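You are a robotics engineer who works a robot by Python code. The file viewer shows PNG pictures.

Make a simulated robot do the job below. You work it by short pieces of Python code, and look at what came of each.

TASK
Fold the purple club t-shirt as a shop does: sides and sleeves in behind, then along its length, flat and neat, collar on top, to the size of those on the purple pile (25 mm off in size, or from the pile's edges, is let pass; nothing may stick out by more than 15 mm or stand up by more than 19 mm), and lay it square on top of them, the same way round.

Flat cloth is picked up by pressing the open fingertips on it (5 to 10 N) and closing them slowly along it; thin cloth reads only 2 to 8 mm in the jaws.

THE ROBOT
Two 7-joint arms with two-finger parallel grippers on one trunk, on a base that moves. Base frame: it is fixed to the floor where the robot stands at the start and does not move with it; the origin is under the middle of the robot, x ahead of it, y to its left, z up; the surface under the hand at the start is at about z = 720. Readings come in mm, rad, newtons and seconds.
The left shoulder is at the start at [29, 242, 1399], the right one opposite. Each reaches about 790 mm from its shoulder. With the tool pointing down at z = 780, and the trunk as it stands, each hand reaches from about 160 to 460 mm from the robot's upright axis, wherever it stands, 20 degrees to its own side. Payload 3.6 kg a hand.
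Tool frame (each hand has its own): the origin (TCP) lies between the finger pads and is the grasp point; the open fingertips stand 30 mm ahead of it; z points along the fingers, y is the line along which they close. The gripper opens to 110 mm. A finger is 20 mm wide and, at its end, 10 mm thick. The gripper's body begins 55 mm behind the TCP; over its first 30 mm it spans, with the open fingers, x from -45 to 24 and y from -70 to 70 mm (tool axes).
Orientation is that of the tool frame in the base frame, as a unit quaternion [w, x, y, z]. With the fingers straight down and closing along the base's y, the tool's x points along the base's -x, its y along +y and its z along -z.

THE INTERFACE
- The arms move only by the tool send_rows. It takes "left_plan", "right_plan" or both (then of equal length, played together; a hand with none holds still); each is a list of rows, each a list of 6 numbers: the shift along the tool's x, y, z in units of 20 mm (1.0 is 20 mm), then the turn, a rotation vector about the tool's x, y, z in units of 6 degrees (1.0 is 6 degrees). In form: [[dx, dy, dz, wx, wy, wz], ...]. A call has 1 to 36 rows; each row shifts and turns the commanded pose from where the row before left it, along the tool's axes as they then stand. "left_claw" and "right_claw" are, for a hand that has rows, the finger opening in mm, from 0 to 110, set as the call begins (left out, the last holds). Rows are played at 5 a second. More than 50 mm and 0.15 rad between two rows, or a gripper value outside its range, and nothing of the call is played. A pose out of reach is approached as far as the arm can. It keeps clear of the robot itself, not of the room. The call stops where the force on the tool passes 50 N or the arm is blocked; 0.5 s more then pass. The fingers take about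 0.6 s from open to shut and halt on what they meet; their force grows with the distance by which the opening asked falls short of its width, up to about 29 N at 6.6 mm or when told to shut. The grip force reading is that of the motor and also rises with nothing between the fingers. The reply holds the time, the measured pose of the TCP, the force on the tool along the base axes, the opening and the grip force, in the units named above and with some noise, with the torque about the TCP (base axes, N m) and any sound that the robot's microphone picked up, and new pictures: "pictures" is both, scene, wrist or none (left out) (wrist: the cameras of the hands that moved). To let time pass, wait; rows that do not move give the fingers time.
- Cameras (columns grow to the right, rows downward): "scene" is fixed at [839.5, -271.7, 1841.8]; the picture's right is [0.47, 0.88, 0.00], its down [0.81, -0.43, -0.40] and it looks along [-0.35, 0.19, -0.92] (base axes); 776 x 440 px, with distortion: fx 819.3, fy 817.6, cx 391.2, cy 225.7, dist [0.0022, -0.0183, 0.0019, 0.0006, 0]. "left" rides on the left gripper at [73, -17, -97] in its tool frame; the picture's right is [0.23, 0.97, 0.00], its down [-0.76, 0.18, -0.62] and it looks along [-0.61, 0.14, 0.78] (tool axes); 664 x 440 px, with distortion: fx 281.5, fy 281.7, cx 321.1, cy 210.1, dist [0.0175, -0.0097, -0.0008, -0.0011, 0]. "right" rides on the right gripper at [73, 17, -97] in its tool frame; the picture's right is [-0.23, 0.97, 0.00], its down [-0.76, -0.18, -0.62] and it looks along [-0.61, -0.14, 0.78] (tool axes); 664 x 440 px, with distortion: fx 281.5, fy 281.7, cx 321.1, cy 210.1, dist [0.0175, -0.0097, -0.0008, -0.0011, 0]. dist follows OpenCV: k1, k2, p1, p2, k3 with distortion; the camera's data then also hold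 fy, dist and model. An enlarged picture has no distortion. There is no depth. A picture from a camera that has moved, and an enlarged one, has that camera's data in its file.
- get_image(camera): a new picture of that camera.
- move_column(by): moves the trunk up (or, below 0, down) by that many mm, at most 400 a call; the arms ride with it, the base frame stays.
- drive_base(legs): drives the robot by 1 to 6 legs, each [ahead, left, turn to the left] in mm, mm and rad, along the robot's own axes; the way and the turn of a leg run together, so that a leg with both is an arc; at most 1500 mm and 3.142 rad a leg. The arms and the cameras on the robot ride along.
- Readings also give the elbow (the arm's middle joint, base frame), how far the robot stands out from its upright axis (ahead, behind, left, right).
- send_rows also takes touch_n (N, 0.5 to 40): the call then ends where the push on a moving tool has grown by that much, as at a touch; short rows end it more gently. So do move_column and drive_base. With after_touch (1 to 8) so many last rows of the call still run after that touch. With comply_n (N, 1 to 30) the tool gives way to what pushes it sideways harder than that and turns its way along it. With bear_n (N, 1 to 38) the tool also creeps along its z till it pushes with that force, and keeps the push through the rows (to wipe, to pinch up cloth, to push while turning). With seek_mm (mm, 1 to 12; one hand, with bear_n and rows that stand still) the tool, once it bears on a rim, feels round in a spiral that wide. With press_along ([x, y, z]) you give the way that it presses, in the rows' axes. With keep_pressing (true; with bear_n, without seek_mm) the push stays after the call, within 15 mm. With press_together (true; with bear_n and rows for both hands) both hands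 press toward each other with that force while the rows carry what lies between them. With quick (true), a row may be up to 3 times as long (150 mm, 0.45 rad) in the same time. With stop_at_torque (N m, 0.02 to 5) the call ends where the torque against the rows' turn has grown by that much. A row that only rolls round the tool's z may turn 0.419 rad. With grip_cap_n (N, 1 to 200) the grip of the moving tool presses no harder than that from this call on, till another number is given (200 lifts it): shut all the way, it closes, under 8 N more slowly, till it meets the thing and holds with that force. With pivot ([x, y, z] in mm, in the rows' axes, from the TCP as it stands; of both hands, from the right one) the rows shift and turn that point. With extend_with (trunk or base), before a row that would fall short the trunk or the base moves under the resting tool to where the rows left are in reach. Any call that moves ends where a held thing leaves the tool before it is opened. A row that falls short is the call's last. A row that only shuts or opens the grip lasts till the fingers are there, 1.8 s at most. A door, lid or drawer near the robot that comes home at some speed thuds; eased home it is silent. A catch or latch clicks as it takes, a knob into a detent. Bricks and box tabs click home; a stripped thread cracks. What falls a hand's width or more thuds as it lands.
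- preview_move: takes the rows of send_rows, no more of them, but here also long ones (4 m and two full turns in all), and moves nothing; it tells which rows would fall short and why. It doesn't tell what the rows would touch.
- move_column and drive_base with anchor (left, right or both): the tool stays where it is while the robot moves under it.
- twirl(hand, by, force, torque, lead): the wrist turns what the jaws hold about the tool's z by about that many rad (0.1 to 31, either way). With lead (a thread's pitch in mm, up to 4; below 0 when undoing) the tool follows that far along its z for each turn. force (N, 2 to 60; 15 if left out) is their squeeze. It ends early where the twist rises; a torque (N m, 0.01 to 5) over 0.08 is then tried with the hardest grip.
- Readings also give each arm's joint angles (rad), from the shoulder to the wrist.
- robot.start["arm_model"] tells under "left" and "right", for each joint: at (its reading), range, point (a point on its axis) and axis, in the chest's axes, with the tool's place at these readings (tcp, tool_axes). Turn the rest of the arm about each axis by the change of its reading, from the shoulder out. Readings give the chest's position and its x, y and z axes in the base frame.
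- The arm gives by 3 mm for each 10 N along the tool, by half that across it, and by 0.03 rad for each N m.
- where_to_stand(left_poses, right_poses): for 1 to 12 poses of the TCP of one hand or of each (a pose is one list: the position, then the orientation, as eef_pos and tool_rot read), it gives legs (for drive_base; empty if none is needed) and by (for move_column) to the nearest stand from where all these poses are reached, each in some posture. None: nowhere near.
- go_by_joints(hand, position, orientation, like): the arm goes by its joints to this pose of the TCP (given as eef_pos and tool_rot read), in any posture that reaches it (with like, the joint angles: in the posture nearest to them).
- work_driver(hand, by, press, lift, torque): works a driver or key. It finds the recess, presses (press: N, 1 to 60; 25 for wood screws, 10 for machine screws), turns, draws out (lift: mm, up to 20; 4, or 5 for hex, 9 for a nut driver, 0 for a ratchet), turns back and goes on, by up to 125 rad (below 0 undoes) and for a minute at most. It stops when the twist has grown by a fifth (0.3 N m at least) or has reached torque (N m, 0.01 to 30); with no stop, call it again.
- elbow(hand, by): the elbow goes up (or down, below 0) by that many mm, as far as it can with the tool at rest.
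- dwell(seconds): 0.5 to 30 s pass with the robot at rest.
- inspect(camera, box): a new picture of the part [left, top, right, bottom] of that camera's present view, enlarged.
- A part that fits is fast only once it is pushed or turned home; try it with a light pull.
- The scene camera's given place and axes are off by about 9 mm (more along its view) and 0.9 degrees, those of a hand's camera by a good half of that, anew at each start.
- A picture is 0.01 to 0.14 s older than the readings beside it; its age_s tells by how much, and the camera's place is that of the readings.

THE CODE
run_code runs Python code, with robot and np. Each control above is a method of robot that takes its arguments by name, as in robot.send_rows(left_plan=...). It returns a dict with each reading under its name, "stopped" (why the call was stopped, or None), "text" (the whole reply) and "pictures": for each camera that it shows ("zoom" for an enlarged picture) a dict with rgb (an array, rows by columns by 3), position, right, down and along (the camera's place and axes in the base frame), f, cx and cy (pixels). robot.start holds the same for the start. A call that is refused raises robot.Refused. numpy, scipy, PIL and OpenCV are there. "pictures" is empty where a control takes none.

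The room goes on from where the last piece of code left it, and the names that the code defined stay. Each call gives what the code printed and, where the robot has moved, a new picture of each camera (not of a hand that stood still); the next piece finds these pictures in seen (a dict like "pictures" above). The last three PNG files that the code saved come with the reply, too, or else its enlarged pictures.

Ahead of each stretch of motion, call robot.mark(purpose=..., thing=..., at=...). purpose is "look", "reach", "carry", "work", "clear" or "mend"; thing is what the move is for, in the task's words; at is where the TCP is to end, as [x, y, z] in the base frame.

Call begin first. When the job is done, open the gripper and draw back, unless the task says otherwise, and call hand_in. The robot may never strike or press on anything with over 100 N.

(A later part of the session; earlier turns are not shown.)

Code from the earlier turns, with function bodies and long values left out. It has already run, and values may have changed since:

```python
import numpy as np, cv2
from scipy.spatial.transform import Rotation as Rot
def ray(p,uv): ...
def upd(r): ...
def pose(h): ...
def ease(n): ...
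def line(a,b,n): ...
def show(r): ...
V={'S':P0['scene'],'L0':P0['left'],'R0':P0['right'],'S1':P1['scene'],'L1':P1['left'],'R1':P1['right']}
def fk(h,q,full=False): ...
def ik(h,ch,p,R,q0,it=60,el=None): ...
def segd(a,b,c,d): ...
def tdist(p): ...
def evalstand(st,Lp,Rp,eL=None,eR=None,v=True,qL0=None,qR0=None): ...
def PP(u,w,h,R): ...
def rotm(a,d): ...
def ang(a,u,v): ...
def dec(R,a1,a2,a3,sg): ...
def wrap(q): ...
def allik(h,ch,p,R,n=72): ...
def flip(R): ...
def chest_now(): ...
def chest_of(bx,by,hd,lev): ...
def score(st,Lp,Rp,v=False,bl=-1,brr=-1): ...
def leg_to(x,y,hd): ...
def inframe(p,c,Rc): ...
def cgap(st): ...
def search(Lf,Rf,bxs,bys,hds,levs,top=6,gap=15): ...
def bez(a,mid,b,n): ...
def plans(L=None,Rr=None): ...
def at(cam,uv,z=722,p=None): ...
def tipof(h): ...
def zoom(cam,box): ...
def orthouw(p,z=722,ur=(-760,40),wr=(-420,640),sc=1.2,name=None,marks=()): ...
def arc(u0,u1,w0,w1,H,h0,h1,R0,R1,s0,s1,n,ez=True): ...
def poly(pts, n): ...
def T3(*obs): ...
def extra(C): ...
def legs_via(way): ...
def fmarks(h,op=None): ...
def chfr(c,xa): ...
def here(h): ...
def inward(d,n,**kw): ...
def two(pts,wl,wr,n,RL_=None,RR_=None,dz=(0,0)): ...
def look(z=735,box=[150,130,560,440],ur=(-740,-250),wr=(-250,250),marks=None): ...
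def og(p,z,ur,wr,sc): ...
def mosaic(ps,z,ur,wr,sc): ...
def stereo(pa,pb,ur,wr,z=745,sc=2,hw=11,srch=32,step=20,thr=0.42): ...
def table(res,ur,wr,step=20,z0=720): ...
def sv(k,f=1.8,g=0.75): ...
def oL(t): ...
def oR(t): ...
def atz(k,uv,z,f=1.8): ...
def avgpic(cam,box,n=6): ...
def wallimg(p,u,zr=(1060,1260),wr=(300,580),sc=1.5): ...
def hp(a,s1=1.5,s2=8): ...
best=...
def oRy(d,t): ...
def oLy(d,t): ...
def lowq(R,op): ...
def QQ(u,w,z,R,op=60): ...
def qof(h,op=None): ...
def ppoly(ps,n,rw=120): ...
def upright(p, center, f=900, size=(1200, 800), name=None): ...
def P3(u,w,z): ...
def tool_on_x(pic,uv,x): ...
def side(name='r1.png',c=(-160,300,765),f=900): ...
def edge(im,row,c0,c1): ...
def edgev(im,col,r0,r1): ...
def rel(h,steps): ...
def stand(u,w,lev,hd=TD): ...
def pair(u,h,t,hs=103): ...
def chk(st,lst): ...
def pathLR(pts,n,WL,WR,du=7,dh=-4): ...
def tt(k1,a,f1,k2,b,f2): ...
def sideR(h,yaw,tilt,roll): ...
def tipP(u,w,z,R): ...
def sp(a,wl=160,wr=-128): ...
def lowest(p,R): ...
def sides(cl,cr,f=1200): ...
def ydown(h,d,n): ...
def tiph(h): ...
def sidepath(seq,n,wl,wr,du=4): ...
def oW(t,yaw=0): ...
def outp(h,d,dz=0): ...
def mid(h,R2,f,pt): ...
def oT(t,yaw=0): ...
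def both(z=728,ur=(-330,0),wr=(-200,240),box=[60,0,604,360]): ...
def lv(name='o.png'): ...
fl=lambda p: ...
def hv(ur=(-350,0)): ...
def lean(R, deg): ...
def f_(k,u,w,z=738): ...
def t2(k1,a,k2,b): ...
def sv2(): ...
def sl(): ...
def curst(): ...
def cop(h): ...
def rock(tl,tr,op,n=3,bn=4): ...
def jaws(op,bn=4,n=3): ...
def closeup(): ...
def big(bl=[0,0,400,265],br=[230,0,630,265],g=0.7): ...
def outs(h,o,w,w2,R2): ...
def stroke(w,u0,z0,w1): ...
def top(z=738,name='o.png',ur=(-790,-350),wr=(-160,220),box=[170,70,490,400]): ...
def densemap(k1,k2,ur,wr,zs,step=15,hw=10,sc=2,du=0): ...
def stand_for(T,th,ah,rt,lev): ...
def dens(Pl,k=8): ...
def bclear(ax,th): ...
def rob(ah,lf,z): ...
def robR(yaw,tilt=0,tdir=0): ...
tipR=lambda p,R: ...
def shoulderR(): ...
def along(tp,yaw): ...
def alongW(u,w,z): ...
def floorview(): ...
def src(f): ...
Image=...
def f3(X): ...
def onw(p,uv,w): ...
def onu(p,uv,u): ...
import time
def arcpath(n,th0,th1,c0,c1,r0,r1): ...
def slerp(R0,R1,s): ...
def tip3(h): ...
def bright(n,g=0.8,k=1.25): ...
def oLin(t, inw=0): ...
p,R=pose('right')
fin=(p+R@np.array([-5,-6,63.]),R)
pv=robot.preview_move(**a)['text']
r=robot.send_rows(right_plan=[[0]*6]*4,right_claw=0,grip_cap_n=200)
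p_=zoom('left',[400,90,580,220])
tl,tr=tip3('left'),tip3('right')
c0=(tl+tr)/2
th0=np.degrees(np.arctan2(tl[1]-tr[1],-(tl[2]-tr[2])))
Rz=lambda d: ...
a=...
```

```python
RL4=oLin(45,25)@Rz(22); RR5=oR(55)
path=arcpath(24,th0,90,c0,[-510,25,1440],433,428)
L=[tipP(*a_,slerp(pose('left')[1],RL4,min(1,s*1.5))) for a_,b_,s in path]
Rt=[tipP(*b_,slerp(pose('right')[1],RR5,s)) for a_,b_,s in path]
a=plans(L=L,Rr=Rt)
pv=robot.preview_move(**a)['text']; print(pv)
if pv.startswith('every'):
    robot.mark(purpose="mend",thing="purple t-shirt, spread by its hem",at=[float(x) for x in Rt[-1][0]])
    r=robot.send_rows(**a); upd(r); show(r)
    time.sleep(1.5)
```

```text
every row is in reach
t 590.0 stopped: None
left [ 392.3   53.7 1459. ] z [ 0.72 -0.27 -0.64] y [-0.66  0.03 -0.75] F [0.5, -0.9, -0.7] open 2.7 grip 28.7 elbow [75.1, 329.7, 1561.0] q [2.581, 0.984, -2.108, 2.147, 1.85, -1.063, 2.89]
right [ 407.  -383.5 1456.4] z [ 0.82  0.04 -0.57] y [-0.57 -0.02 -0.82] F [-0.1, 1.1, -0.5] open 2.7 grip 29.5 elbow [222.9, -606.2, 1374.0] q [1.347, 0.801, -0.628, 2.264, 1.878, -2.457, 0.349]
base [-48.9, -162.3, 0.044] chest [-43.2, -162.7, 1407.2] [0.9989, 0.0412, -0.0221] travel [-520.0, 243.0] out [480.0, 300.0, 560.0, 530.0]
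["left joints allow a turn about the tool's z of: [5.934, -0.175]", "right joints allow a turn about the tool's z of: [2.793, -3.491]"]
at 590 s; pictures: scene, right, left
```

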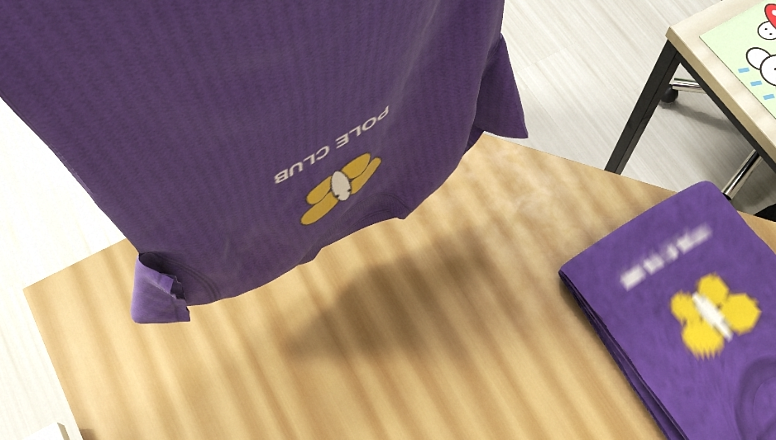

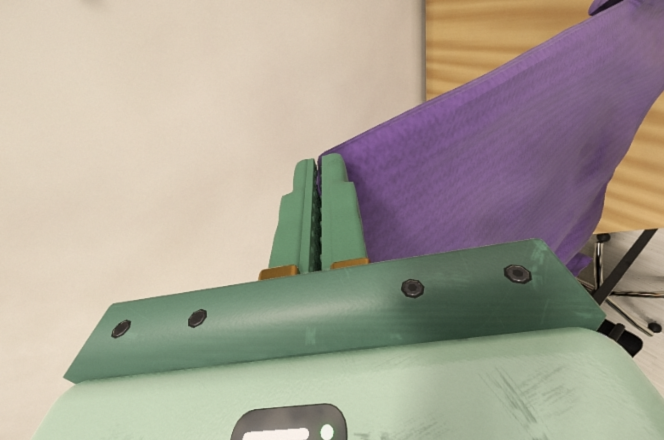

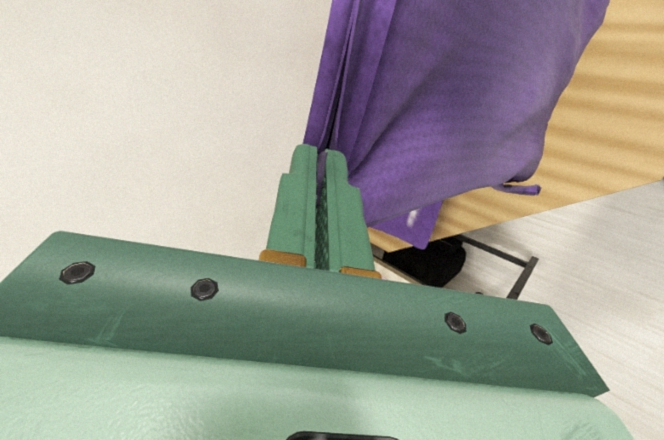

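```python
r=robot.dwell(seconds=3); upd(r)
ps=zoom('scene',[90,0,560,350]); V['s']=ps
im=cv2.resize(ps['rgb'].astype(np.uint8),None,fx=2,fy=2,interpolation=cv2.INTER_CUBIC)
Image.fromarray(im).save('b.png'); bright('b.png',0.8,1.15)
p=zoom('right',[480,0,664,120]); V['r0']=p; Image.fromarray(p['rgb']).save('a.png'); bright('a.png')
p=zoom('left',[420,0,664,240]); V['l0']=p
Image.fromarray(p['rgb']).save('c.png')
```

```text
at 597 s; pictures: scene, b.png, a.png, c.png
```

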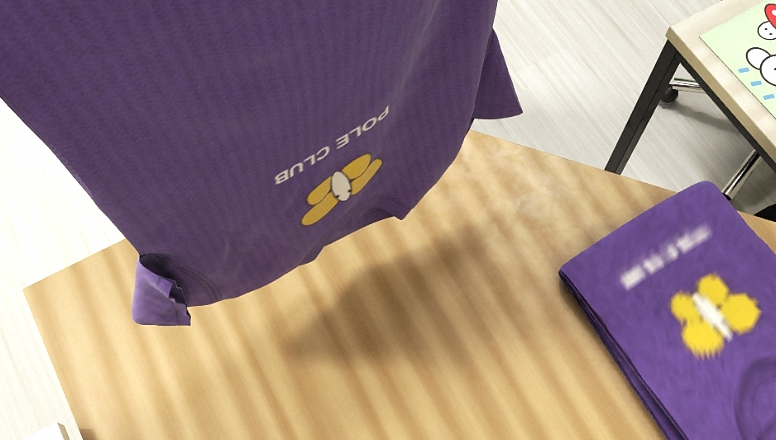

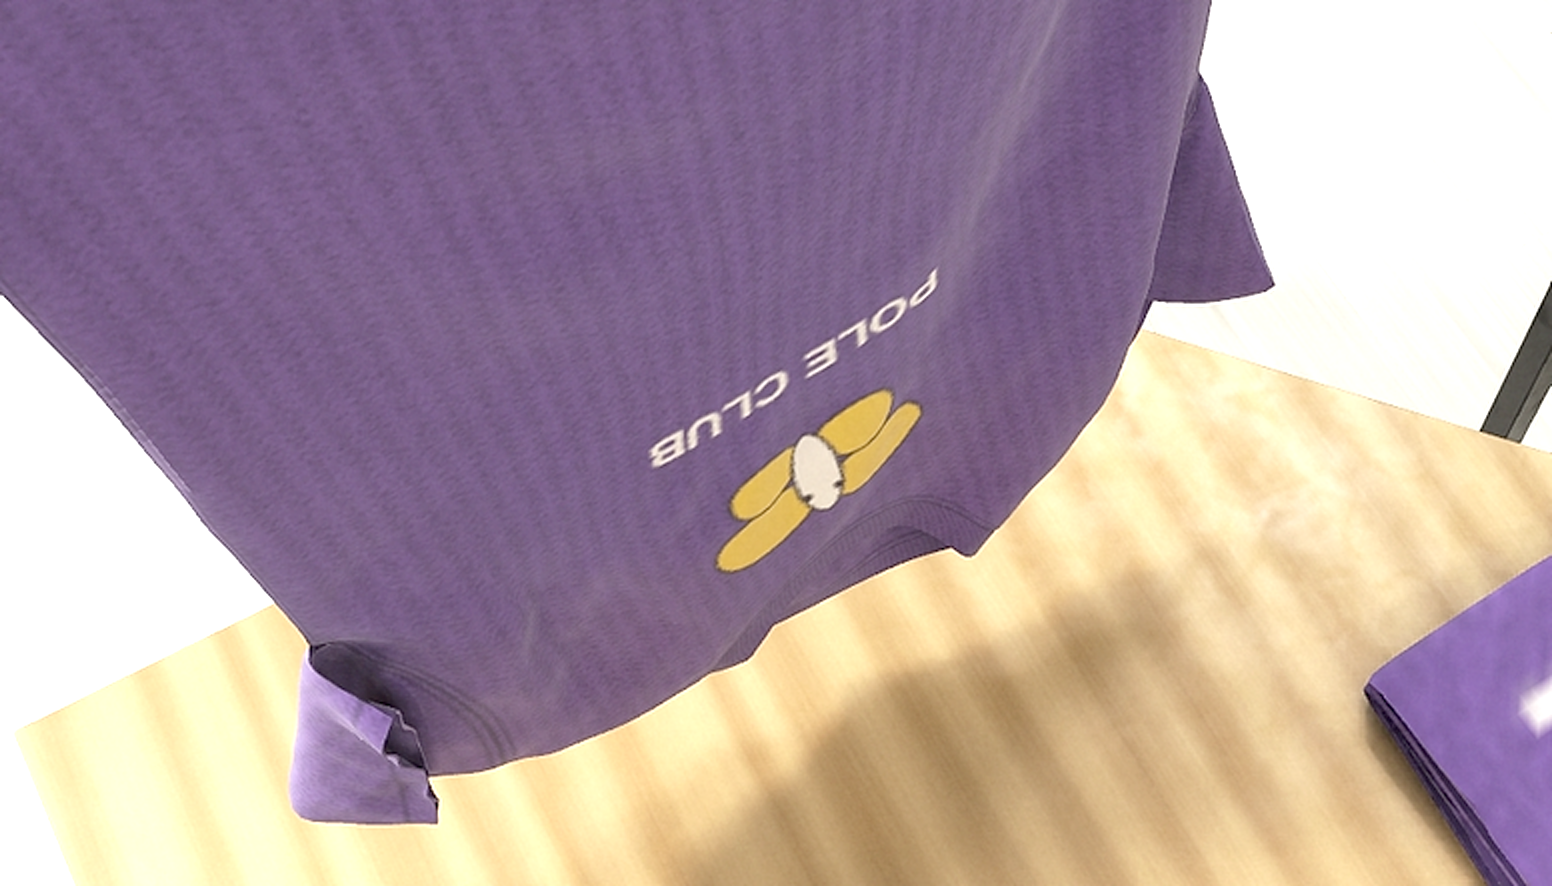

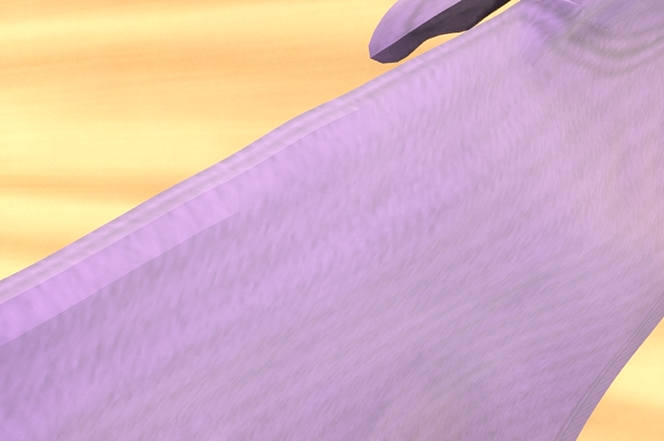

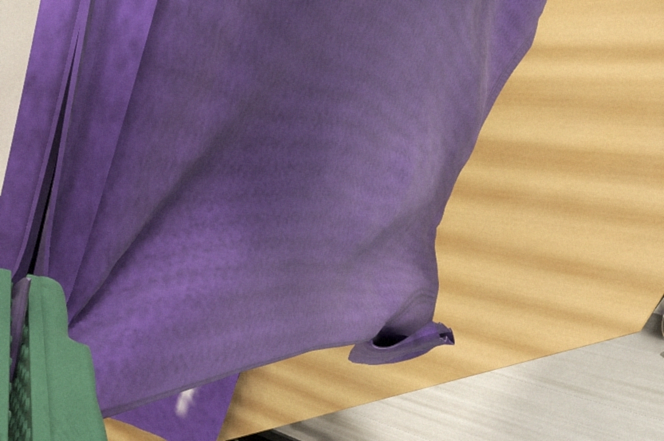

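```python
def chk(st,h,t,R,br=-1):
    b=best(h,chest_of(*st),tipP(*t,R)[0],R,br=br)
    return None if b is None else (np.round(b['q'],2).tolist(),round(float(b['m']),2),round(b['D']))
for st_ in [(-938,37,-369),(-981,50,-250),(-1100,-20,-200),(-1100,-20,0)]:
    st=stand(*st_); print(st_)
    for (u,c,z,t) in [(-690,-100,1425,80),(-690,-100,1425,60),(-560,-50,1300,60),(-410,30,1170,55),(-250,30,980,50)]:
        print('  ',u,z,t,chk(st,'left',(u,c+214,z),oLin(t-10,25)@Rz(22)),chk(st,'right',(u,c-214,z),oR(t)))
```

```text
(-938, 37, -369)
   -690 1425 80 None None
   -690 1425 60 None None
   -560 1300 60 ([2.84, 0.63, -0.99, 1.82, 2.76, -2.4, -2.56], 0.11, 415) None
   -410 1170 55 ([1.97, 0.7, -0.49, 1.99, 2.48, -2.63, -2.73], 0.23, 376) ([2.32, 0.84, -1.0, 2.11, 2.25, -2.39, 0.46], 0.47, 348)
   -250 980 50 ([2.06, 0.91, -1.45, 1.75, 1.74, -1.24, 2.6], 0.4, 430) ([1.72, 0.76, -1.03, 1.89, 1.42, -1.85, -0.05], 1.01, 400)
(-981, 50, -250)
   -690 1425 80 ([2.86, 0.41, -0.99, 1.99, 2.67, -2.56, -2.1], 0.11, 377) ([2.69, 1.3, -0.77, 2.14, 2.61, -2.47, 0.19], 0.25, 341)
   -690 1425 60 ([2.85, 0.46, -1.03, 1.77, 2.79, -2.35, -2.42], 0.07, 426) None
   -560 1300 60 ([2.21, 0.64, -0.85, 2.17, 2.39, -2.35, -2.5], 0.47, 333) ([2.13, 1.2, -0.75, 2.27, 2.37, -2.35, 0.27], 0.49, 308)
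   -410 1170 55 ([2.7, 0.93, -2.15, 2.04, 1.82, -0.97, 2.79], 0.21, 365) ([1.59, 0.82, -0.79, 2.15, 1.68, -2.2, 0.17], 0.66, 336)
   -250 980 50 ([1.65, 0.7, -1.42, 1.38, 1.53, -0.98, 2.35], 0.65, 500) ([1.64, 0.71, -1.45, 1.53, 1.11, -1.22, -0.23], 1.11, 473)
(-1100, -20, -200)
   -690 1425 80 ([2.37, 0.66, -0.96, 2.17, 2.18, -2.34, -2.51], 0.5, 332) ([1.97, 1.01, -0.49, 2.31, 2.12, -2.45, 0.3], 0.41, 296)
   -690 1425 60 ([2.3, 0.61, -0.83, 1.9, 2.51, -2.46, -2.6], 0.35, 396) ([2.44, 1.03, -1.0, 2.01, 2.46, -2.43, 0.29], 0.4, 372)
   -560 1300 60 ([2.82, 0.87, -2.12, 1.99, 1.95, -1.07, 2.84], 0.14, 376) ([1.64, 0.75, -0.63, 2.11, 1.86, -2.45, 0.24], 0.41, 347)
   -410 1170 55 ([1.54, 0.79, -0.89, 1.49, 1.63, -1.47, 2.37], 0.63, 481) ([1.56, 0.51, -1.0, 1.64, 1.2, -1.79, -0.13], 0.91, 452)
   -250 980 50 None None
(-1100, -20, 0)
   -690 1425 80 None None
   -690 1425 60 ([1.44, 0.68, -0.7, 2.42, 2.0, -2.36, -2.61], 0.39, 267) None
   -560 1300 60 ([0.69, 0.21, -0.13, 2.12, 1.23, -2.2, 2.6], 0.4, 344) ([1.43, 1.03, -1.33, 2.21, 1.03, -1.54, 0.13], 1.23, 321)
   -410 1170 55 ([1.52, 0.76, -1.74, 1.25, 1.58, -0.55, 2.1], 0.55, 521) ([1.51, 0.5, -1.78, 1.39, 0.84, -1.03, 0.1], 0.79, 498)
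   -250 980 50 None None
at 597 s; pictures: none, as the robot has not moved
```

```python
b=stand(-1157,-105,7); print(b)
lg=legs_via([(b[0],b[1],2.45)]); print(lg)
robot.mark(purpose="mend",thing="purple t-shirt, lay it flat again",at=[float(x) for x in P3(-688,-345,1456)])
r=robot.drive_base(legs=lg); upd(r); show(r)
print(tip3('left'),tip3('right'))
```

```text
(np.float64(-217.75390218094924), np.float64(-325.26292026346584), 2.45, 7)
chest gaps [147, 165, 182, 199, 217, 234, 252, 269, 287, 304]
[[-175.76222018595058, -155.48698552453143, -0.0012394333261389195]]
t 599.5 stopped: None
left [ 223.6 -111.1 1458.7] z [ 0.72 -0.27 -0.64] y [-0.66  0.03 -0.75] F [0.3, -0.7, -0.8] open 2.7 grip 28.5 elbow [-94.1, 165.1, 1561.0] q [2.583, 0.984, -2.108, 2.147, 1.85, -1.063, 2.889]
right [ 237.5 -548.  1456.1] z [ 0.82  0.04 -0.57] y [-0.57 -0.02 -0.82] F [-0.3, 1.3, -0.5] open 2.7 grip 29.1 elbow [53.0, -770.9, 1374.0] q [1.346, 0.801, -0.628, 2.264, 1.876, -2.456, 0.347]
base [-220.8, -328.2, 0.043] chest [-212.2, -326.6, 1407.2] [0.999, 0.0397, -0.0225] travel [-521.0, 242.0] out [480.0, 310.0, 560.0, 530.0]
[-685.73625695   81.06715919 1439.44575956] [-687.1134915  -346.95534709 1438.88654235]
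at 600 s; pictures: scene, right, left
```

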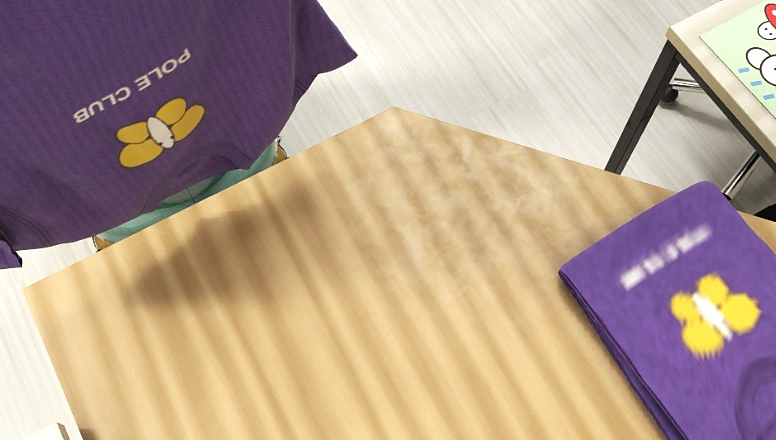

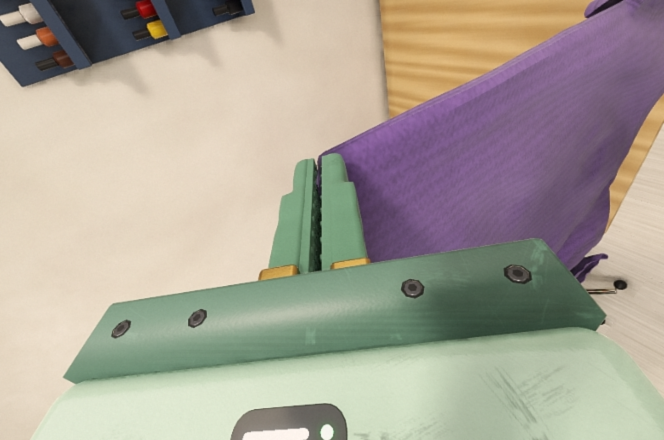

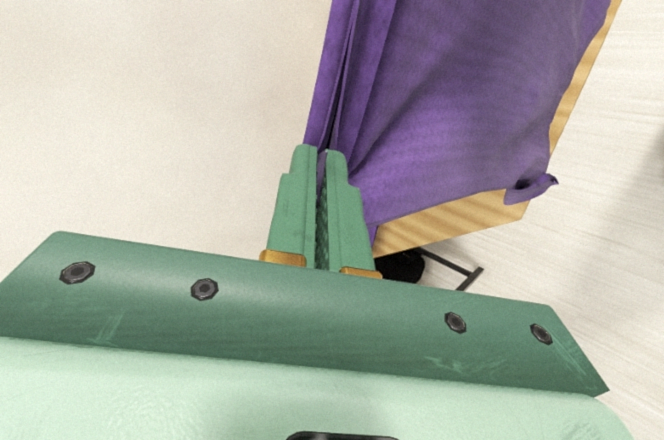

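```python
ps=robot.get_image(camera='scene')['pictures']['scene']; V['s']=ps
def onz(p,uv,z):
    d=np.array(ray(p,uv)).reshape(3); o=np.array(p['position'],float); return o+d*(z-o[2])/d[2]
for uv in [(25,288),(80,430),(394,107)]:
    print(uv,f3(onz(ps,np.array(uv,float),720)))
Image.fromarray(cv2.resize(ps['rgb'],None,fx=2,fy=2,interpolation=cv2.INTER_CUBIC)).save('b.png')
p=zoom('left',[440,0,664,230]); V['l0']=p; Image.fromarray(p['rgb']).save('c.png')
p=zoom('right',[480,0,664,300]); V['r0']=p; Image.fromarray(p['rgb']).save('a.png')
for uv in [(247,170),(136,202)]:
    for u in [-720,-700,-680,-660]: print(uv,f3(onu(ps,np.array(uv,float),u)))
```

```text
(25, 288) [-702. -356.  720.]
(80, 430) [-472. -363.  720.]
(394, 107) [-694.  259.  720.]
(247, 170) [-720.    8.  704.]
(247, 170) [-700.    5.  740.]
(247, 170) [-680.    1.  777.]
(247, 170) [-660.   -2.  814.]
(136, 202) [-720. -160.  768.]
(136, 202) [-700. -158.  802.]
(136, 202) [-680. -156.  837.]
(136, 202) [-660. -154.  871.]
at 605 s; pictures: b.png, c.png, a.png
```

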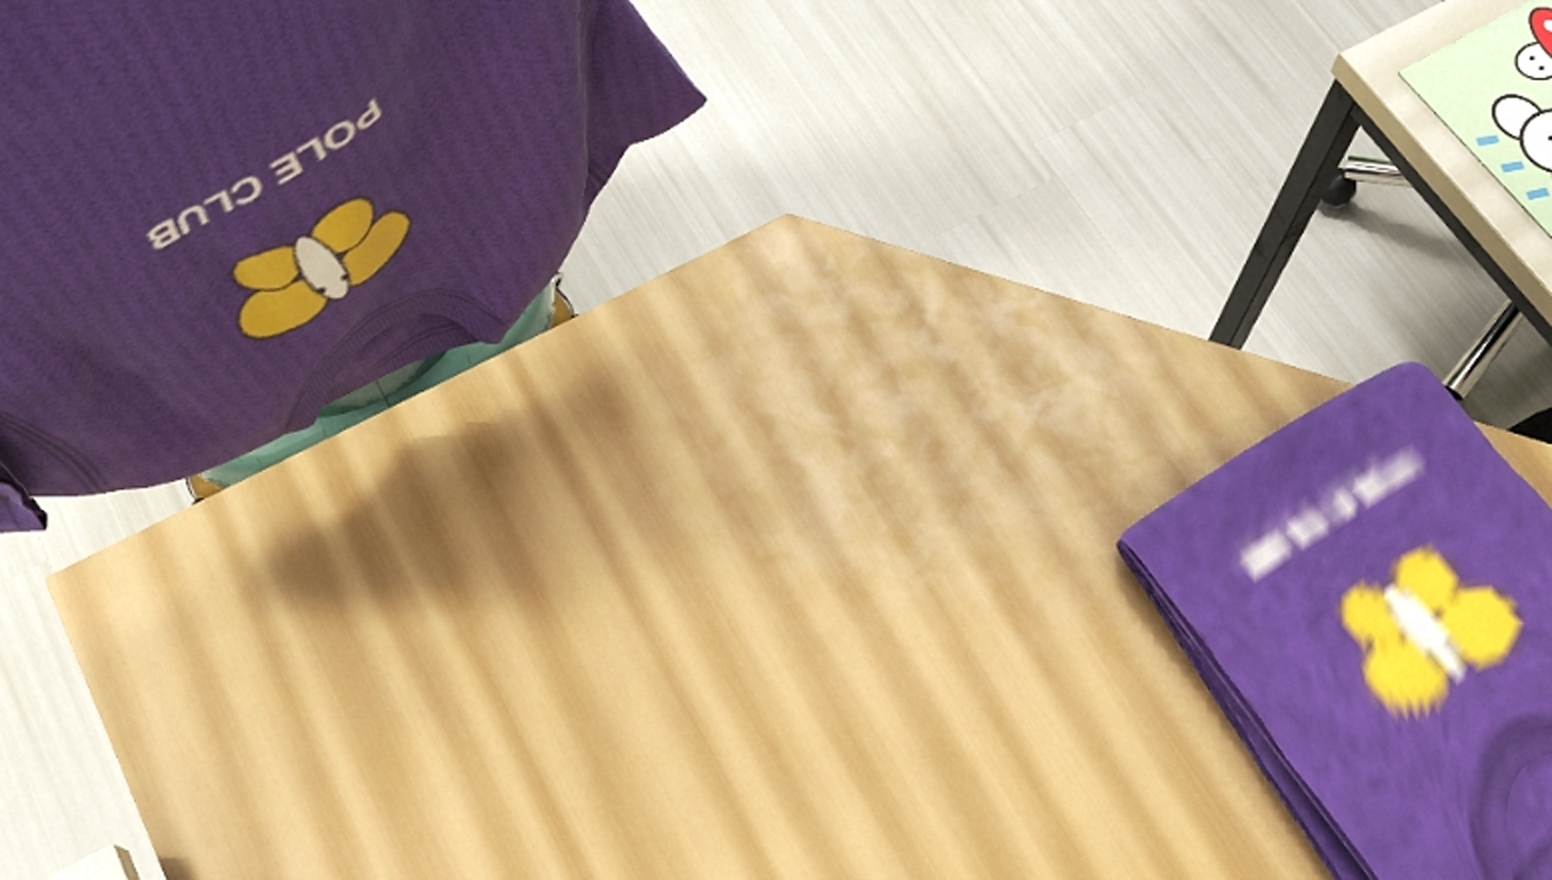

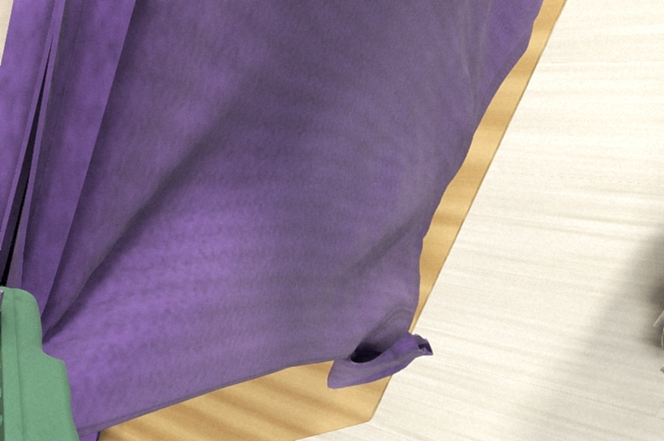

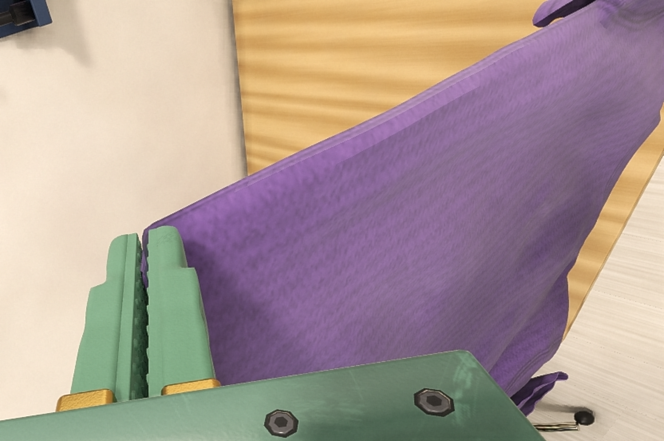

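```python
def both_rel(steps,n,RL=None,RR=None,sep=None):
    tl,tr=tip3('left'),tip3('right')
    if sep is not None:
        c=(tl+tr)/2
    pts=poly([np.zeros(3)]+[np.array(s,float) for s in steps],n)
    L=[];Rt=[]
    for i,d in enumerate(pts):
        s=(i+1)/n
        e=np.array([0,0 if sep is None else (sep-(tl[1]-tr[1]))/2*s,0])
        L.append(tipP(*(tl+d+e),pose('left')[1] if RL is None else slerp(pose('left')[1],RL,s)))
        Rt.append(tipP(*(tr+d-e),pose('right')[1] if RR is None else slerp(pose('right')[1],RR,s)))
    return L,Rt
L,Rt=both_rel([(12,0,-45),(45,0,-90),(65,15,-150),(120,70,-230),(190,130,-300)],24)
print(robot.preview_move(**plans(L=L,Rr=Rt))['text'])
L,Rt=both_rel([(12,0,-45),(45,2,-90),(68,22,-155)],12)
a=plans(L=L,Rr=Rt)
robot.mark(purpose="mend",thing="purple t-shirt, lay it flat again",at=[float(x) for x in Rt[-1][0]])
r=robot.send_rows(**a); upd(r); show(r)
print(tip3('left'),tip3('right'))
```

```text
Traceback (most recent call last):
  File "code272", line 13, in <module>
    L,Rt=both_rel([(12,0,-45),(45,0,-90),(65,15,-150),(120,70,-230),(190,130,-300)],24)
         ~~~~~~~~^^^^^^^^^^^^^^^^^^^^^^^^^^^^^^^^^^^^^^^^^^^^^^^^^^^^^^^^^^^^^^^^^^^^^^
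  File "code272", line 5, in both_rel
    pts=poly([np.zeros(3)]+[np.array(s,float) for s in steps],n)
  File "code38", line 5, in poly
    sl=Slerp(s,Rot.from_matrix([p[3] for p in pts]))
                                ~^^^
IndexError: index 3 is out of bounds for axis 0 with size 3
at 605 s; pictures: none, as the robot has not moved
```

```python
def pl3(pts,n,lin=False):
    pts=np.array(pts,float); s=np.r_[0,np.cumsum(np.linalg.norm(np.diff(pts,axis=0),axis=1))]; s/=s[-1]
    us=np.arange(1,n+1)/n if lin else np.array(ease(n))
    return np.stack([np.interp(us,s,pts[:,k]) for k in range(pts.shape[1])],1),us
def both_rel(steps,n,RL=None,RR=None,sep=None):
    tl,tr=tip3('left'),tip3('right')
    pts,us=pl3([np.zeros(3)]+[np.array(s,float) for s in steps],n)
    L=[];Rt=[]
    for s,d in zip(us,pts):
        e=np.array([0,0 if sep is None else (sep-(tl[1]-tr[1]))/2*s,0])
        L.append(tipP(*(tl+d+e),pose('left')[1] if RL is None else slerp(pose('left')[1],RL,s)))
        Rt.append(tipP(*(tr+d-e),pose('right')[1] if RR is None else slerp(pose('right')[1],RR,s)))
    return L,Rt
L,Rt=both_rel([(12,0,-45),(45,0,-90),(65,15,-150),(120,70,-230),(190,130,-300)],24)
print(robot.preview_move(**plans(L=L,Rr=Rt))['text'])
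L,Rt=both_rel([(12,0,-45),(45,2,-90),(68,22,-155)],12)
a=plans(L=L,Rr=Rt)
pv=robot.preview_move(**a)['text']; print(pv)
if pv.startswith('every'):
    robot.mark(purpose="mend",thing="purple t-shirt, lay it flat again",at=[float(x) for x in Rt[-1][0]])
    r=robot.send_rows(**a); upd(r); show(r)
    print(tip3('left'),tip3('right'))
```

```text
every row is in reach
every row is in reach
t 609.5 stopped: None
left [ 290.6  -86.5 1304.4] z [ 0.72 -0.27 -0.64] y [-0.66  0.03 -0.75] F [0.4, -0.8, -0.6] open 2.7 grip 28.8 elbow [-41.0, 174.0, 1477.0] q [2.053, 1.019, -2.066, 2.056, 1.271, -0.819, 2.923]
right [ 304.2 -523.5 1301.1] z [ 0.82  0.03 -0.57] y [-0.57 -0.02 -0.82] F [-0.6, 1.3, -0.6] open 2.7 grip 29.4 elbow [25.9, -730.8, 1241.0] q [0.815, 0.632, -0.593, 2.164, 1.059, -1.995, -0.126]
base [-220.8, -328.2, 0.043] chest [-212.5, -327.0, 1407.3] [0.999, 0.0397, -0.0222] travel [-521.0, 242.0] out [550.0, 310.0, 570.0, 490.0]
["left joints allow a turn about the tool's z of: [6.109, 0.0]", "right joints allow a turn about the tool's z of: [2.967, -3.142]"]
[-617.74228524  102.69569199 1285.18981176] [-619.38510474 -325.40276133 1283.94669955]
at 610 s; pictures: scene, right, left
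```

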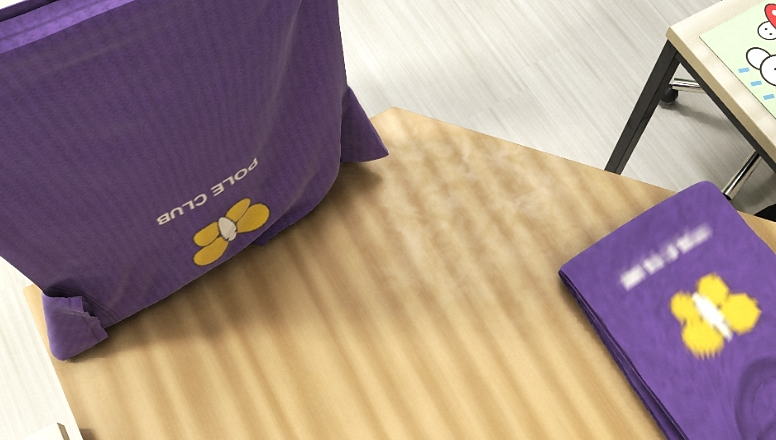

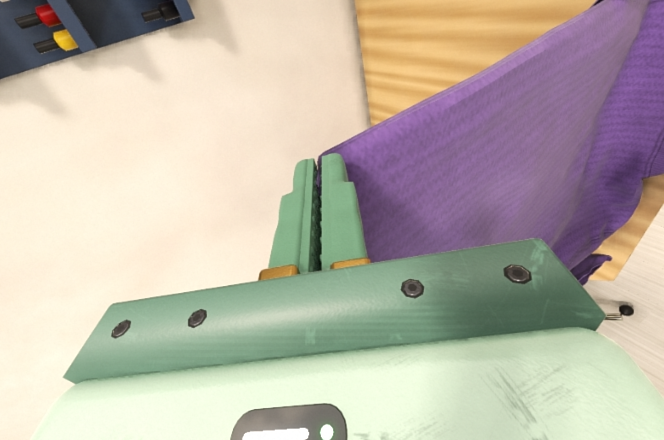

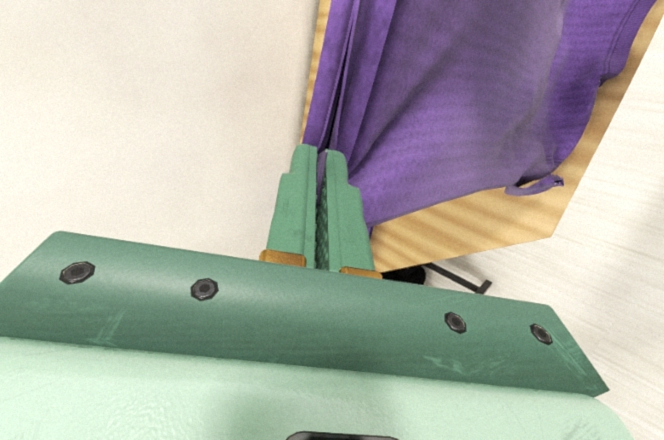

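```python
ps=zoom('scene',[0,80,400,400]); V['s']=ps
im=cv2.resize(ps['rgb'].astype(np.uint8),None,fx=2,fy=2,interpolation=cv2.INTER_CUBIC)
Image.fromarray(im).save('b.png'); bright('b.png',0.8,1.15)
p=zoom('left',[440,0,664,230]); V['l0']=p; Image.fromarray(p['rgb']).save('c.png')
p=zoom('right',[480,0,664,300]); V['r0']=p; Image.fromarray(p['rgb']).save('a.png')
```

```text
at 612 s; pictures: b.png, c.png, a.png
```

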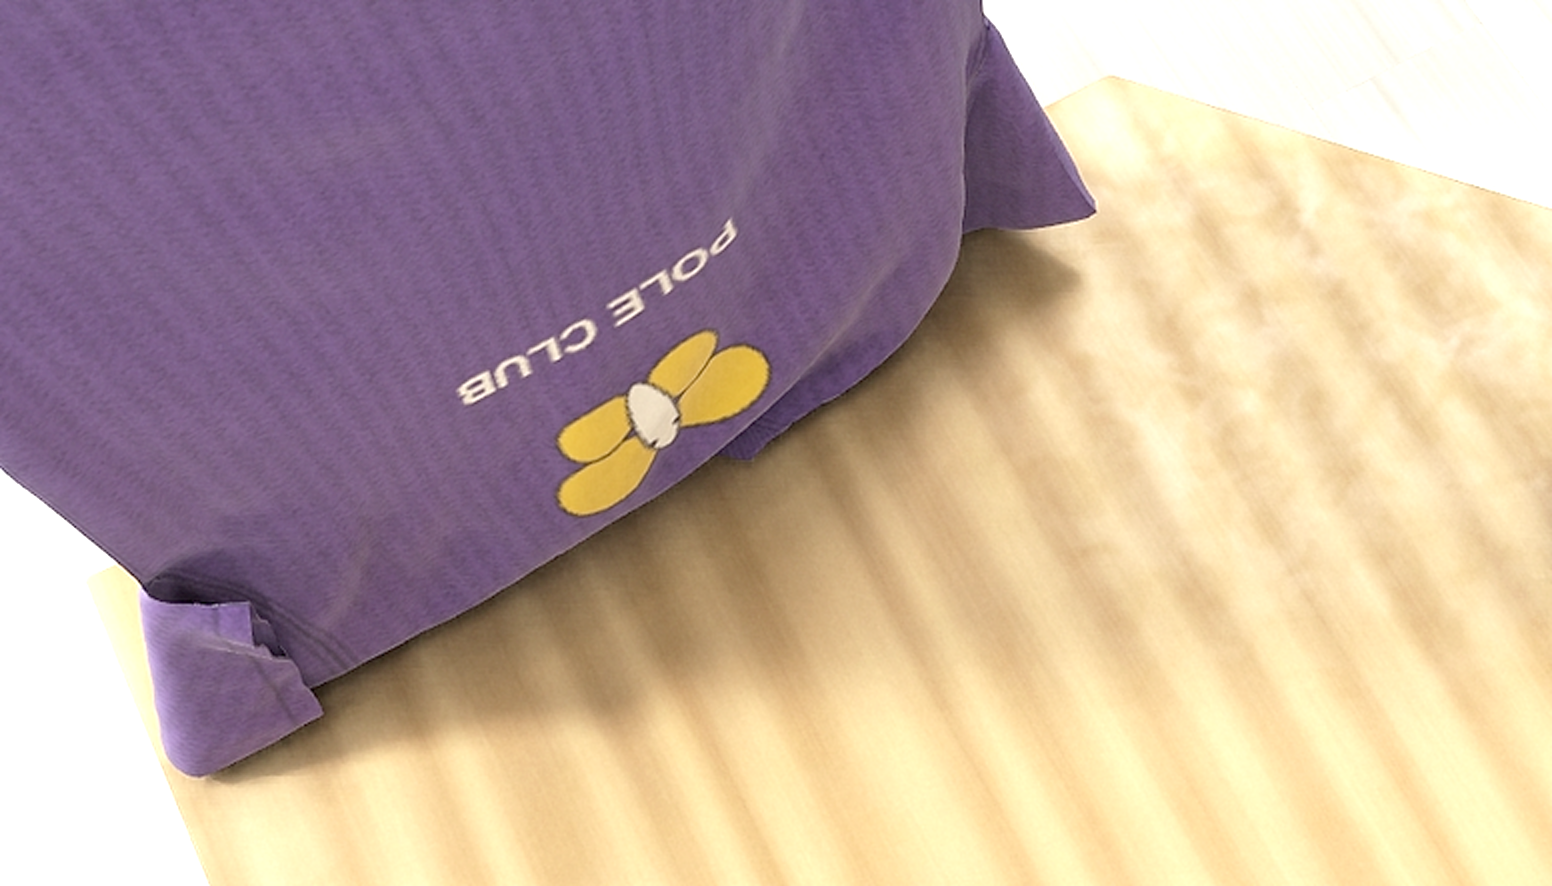

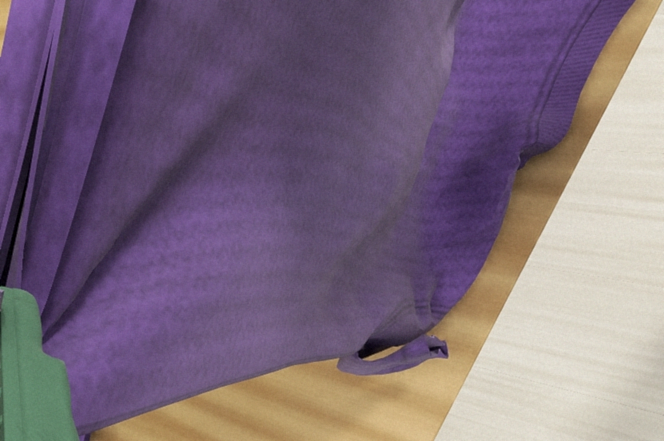

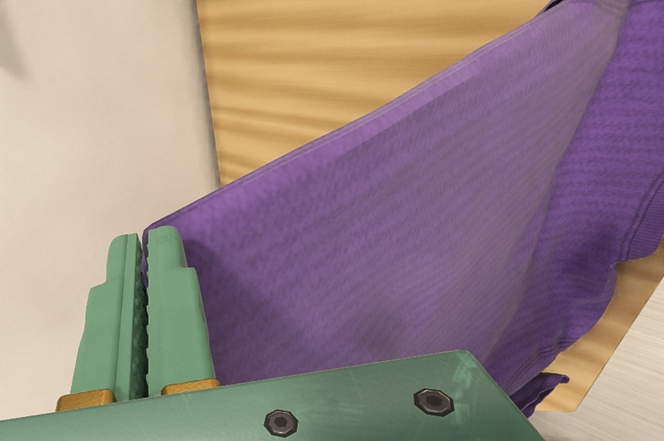

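```python
L,Rt=both_rel([(10,20,-30),(15,135,-45)],12,RL=pose('left')[1]@Rz(8))
a=plans(L=L,Rr=Rt)
pv=robot.preview_move(**a)['text']; print(pv)
if pv.startswith('every'):
    robot.mark(purpose="mend",thing="purple t-shirt, lay it flat again",at=[float(x) for x in Rt[-1][0]])
    r=robot.send_rows(**a); upd(r); show(r)
    print(tip3('left'),tip3('right'))
```

```text
every row is in reach
t 614.8 stopped: None
left [ 299.3   48.9 1259.8] z [ 0.72 -0.27 -0.64] y [-0.62  0.17 -0.77] F [0.1, -0.8, -0.5] open 2.7 grip 28.5 elbow [-99.9, 210.0, 1436.1] q [1.955, 1.269, -2.091, 1.84, 1.569, -0.602, 2.059]
right [ 314.  -387.4 1257.1] z [ 0.82  0.03 -0.57] y [-0.57 -0.02 -0.82] F [-0.5, 1.1, -0.2] open 2.7 grip 29.0 elbow [56.9, -619.2, 1213.9] q [0.848, 0.264, -0.841, 1.95, 0.759, -2.046, -0.007]
base [-220.8, -328.2, 0.043] chest [-212.7, -327.1, 1408.0] [0.999, 0.0397, -0.022] travel [-521.0, 242.0] out [570.0, 310.0, 600.0, 370.0]
["left joints allow a turn about the tool's z of: [5.061, -0.873]", "right joints allow a turn about the tool's z of: [1.745, -4.014]"]
[-603.26663745  237.70060351 1240.53754013] [-603.80926493 -189.90285192 1239.89945191]
at 615 s; pictures: scene, right, left
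```

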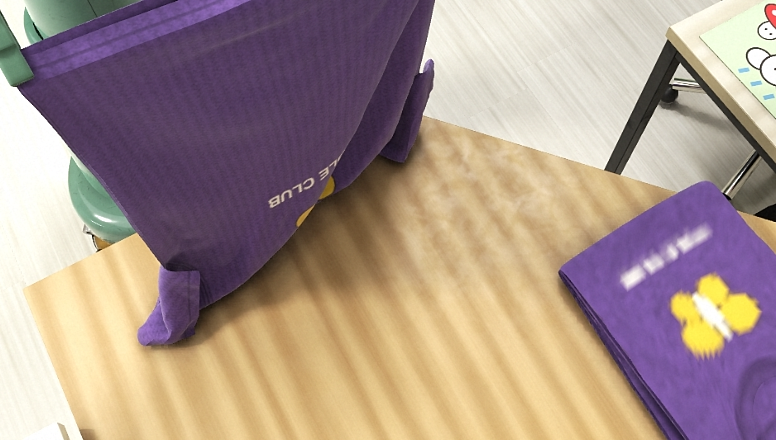

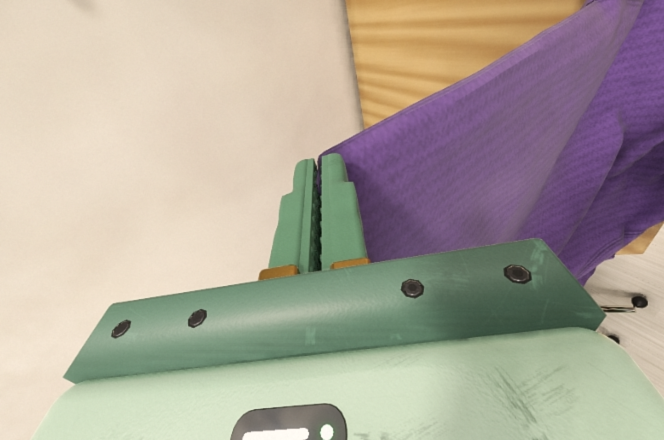

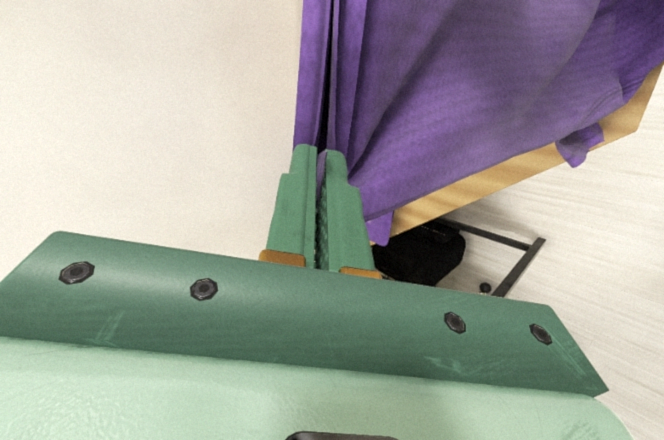

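```python
def three(sb,lb,rb):
    ps=zoom('scene',sb); V['s']=ps
    im=cv2.resize(ps['rgb'].astype(np.uint8),None,fx=2,fy=2,interpolation=cv2.INTER_CUBIC)
    Image.fromarray(im).save('b.png'); bright('b.png',0.8,1.1)
    if lb is not None:
        p=zoom('left',lb); V['l0']=p; Image.fromarray(p['rgb']).save('c.png')
    if rb is not None:
        p=zoom('right',rb); V['r0']=p; Image.fromarray(p['rgb']).save('a.png')
three([80,40,480,380],[440,0,664,230],[480,0,664,300])
```

```text
at 616 s; pictures: b.png, c.png, a.png
```

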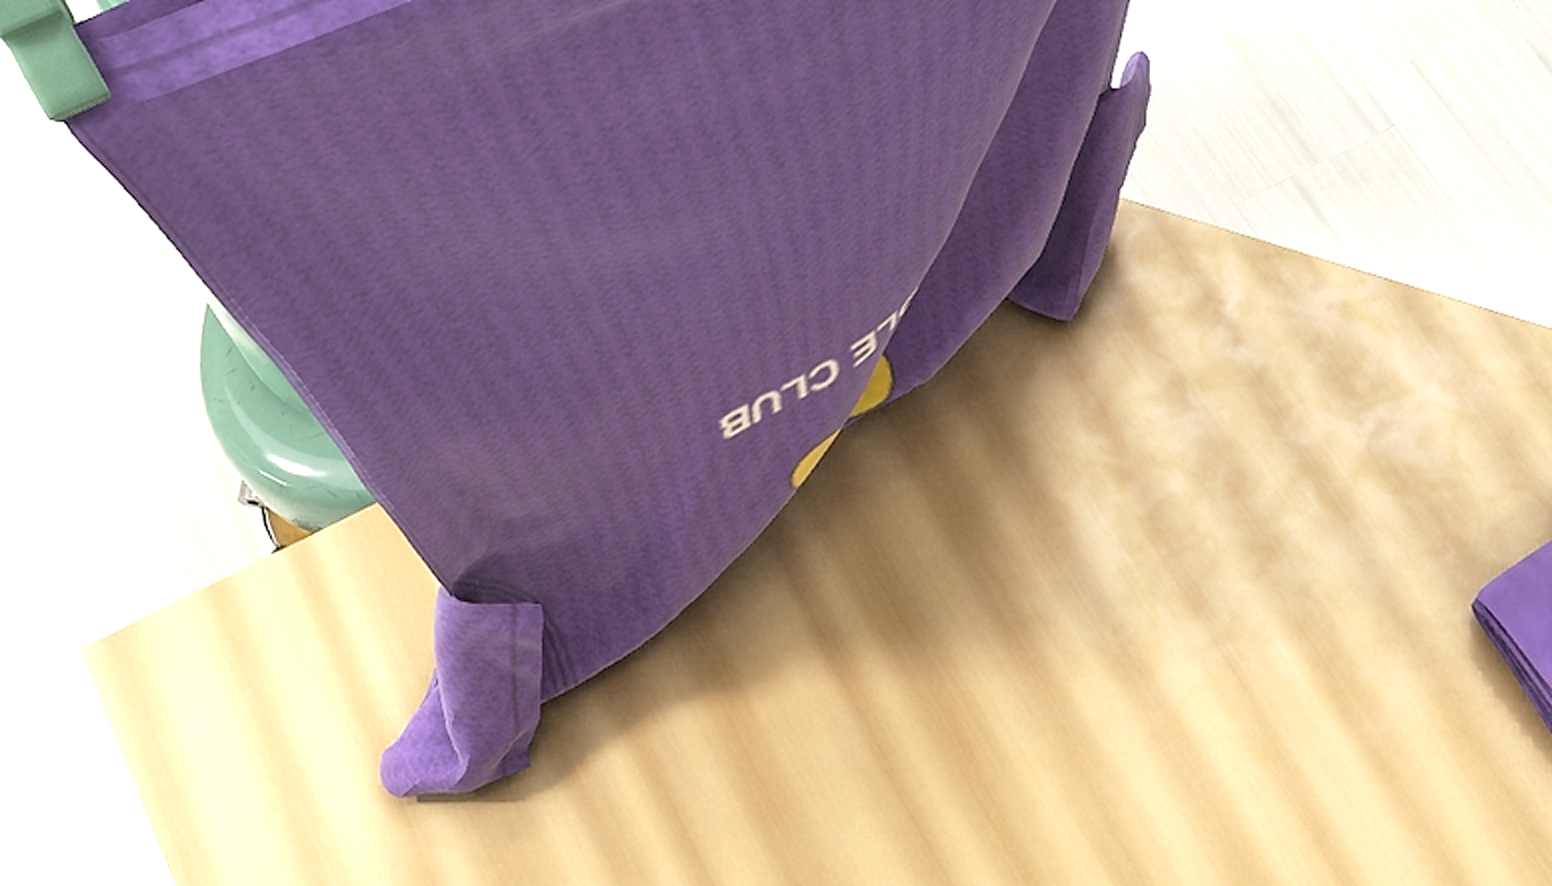

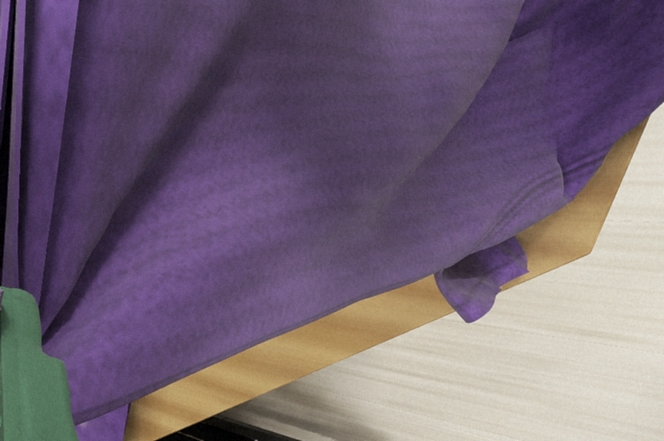

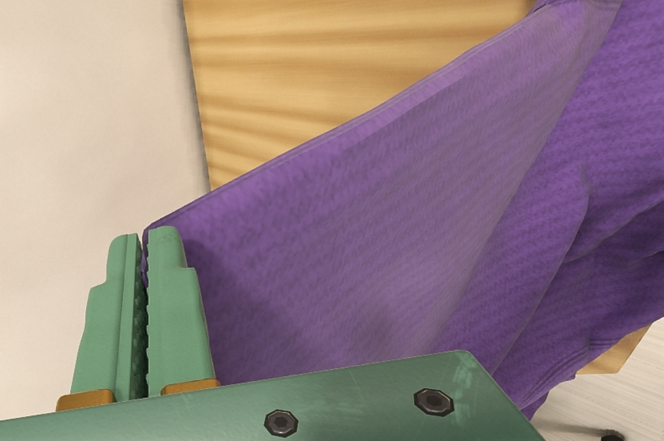

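```python
L,Rt=both_rel([(-25,0,100),(-90,-3,125),(-150,-6,105),(-150,-6,85)],16)
a=plans(L=L,Rr=Rt)
pv=robot.preview_move(**a)['text']; print(pv)
if pv.startswith('every'):
    robot.mark(purpose="mend",thing="purple t-shirt, lay it flat again",at=[float(x) for x in Rt[-1][0]])
    r=robot.send_rows(**a); upd(r); show(r)
    print(tip3('left'),tip3('right'))
    time.sleep(1.0)
    three([40,0,480,330],[440,0,664,230],None)
```

```text
every row is in reach
t 621.0 stopped: None
left [ 148.6   36.7 1344.3] z [ 0.72 -0.27 -0.64] y [-0.62  0.17 -0.77] F [0.2, -0.7, -0.7] open 2.7 grip 29.3 elbow [-228.1, 226.1, 1382.2] q [2.272, 1.735, -1.943, 2.365, 1.792, -1.189, 2.269]
right [ 164.3 -399.9 1342.1] z [ 0.82  0.04 -0.57] y [-0.57 -0.02 -0.82] F [-0.3, 1.3, -0.1] open 2.7 grip 28.9 elbow [99.8, -681.0, 1477.1] q [1.843, 0.499, -1.592, 2.466, 1.712, -2.278, 1.15]
base [-220.8, -328.2, 0.043] chest [-212.8, -327.3, 1406.1] [0.999, 0.0397, -0.0224] travel [-521.0, 242.0] out [420.0, 310.0, 620.0, 420.0]
["left joints allow a turn about the tool's z of: [5.236, -0.698]", "right joints allow a turn about the tool's z of: [1.745, -4.363]"]
[-754.31351347  232.05844491 1325.02939665] [-753.93678219 -195.82303362 1324.85657652]
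at 623 s; pictures: scene, right, left, b.png, c.png
```

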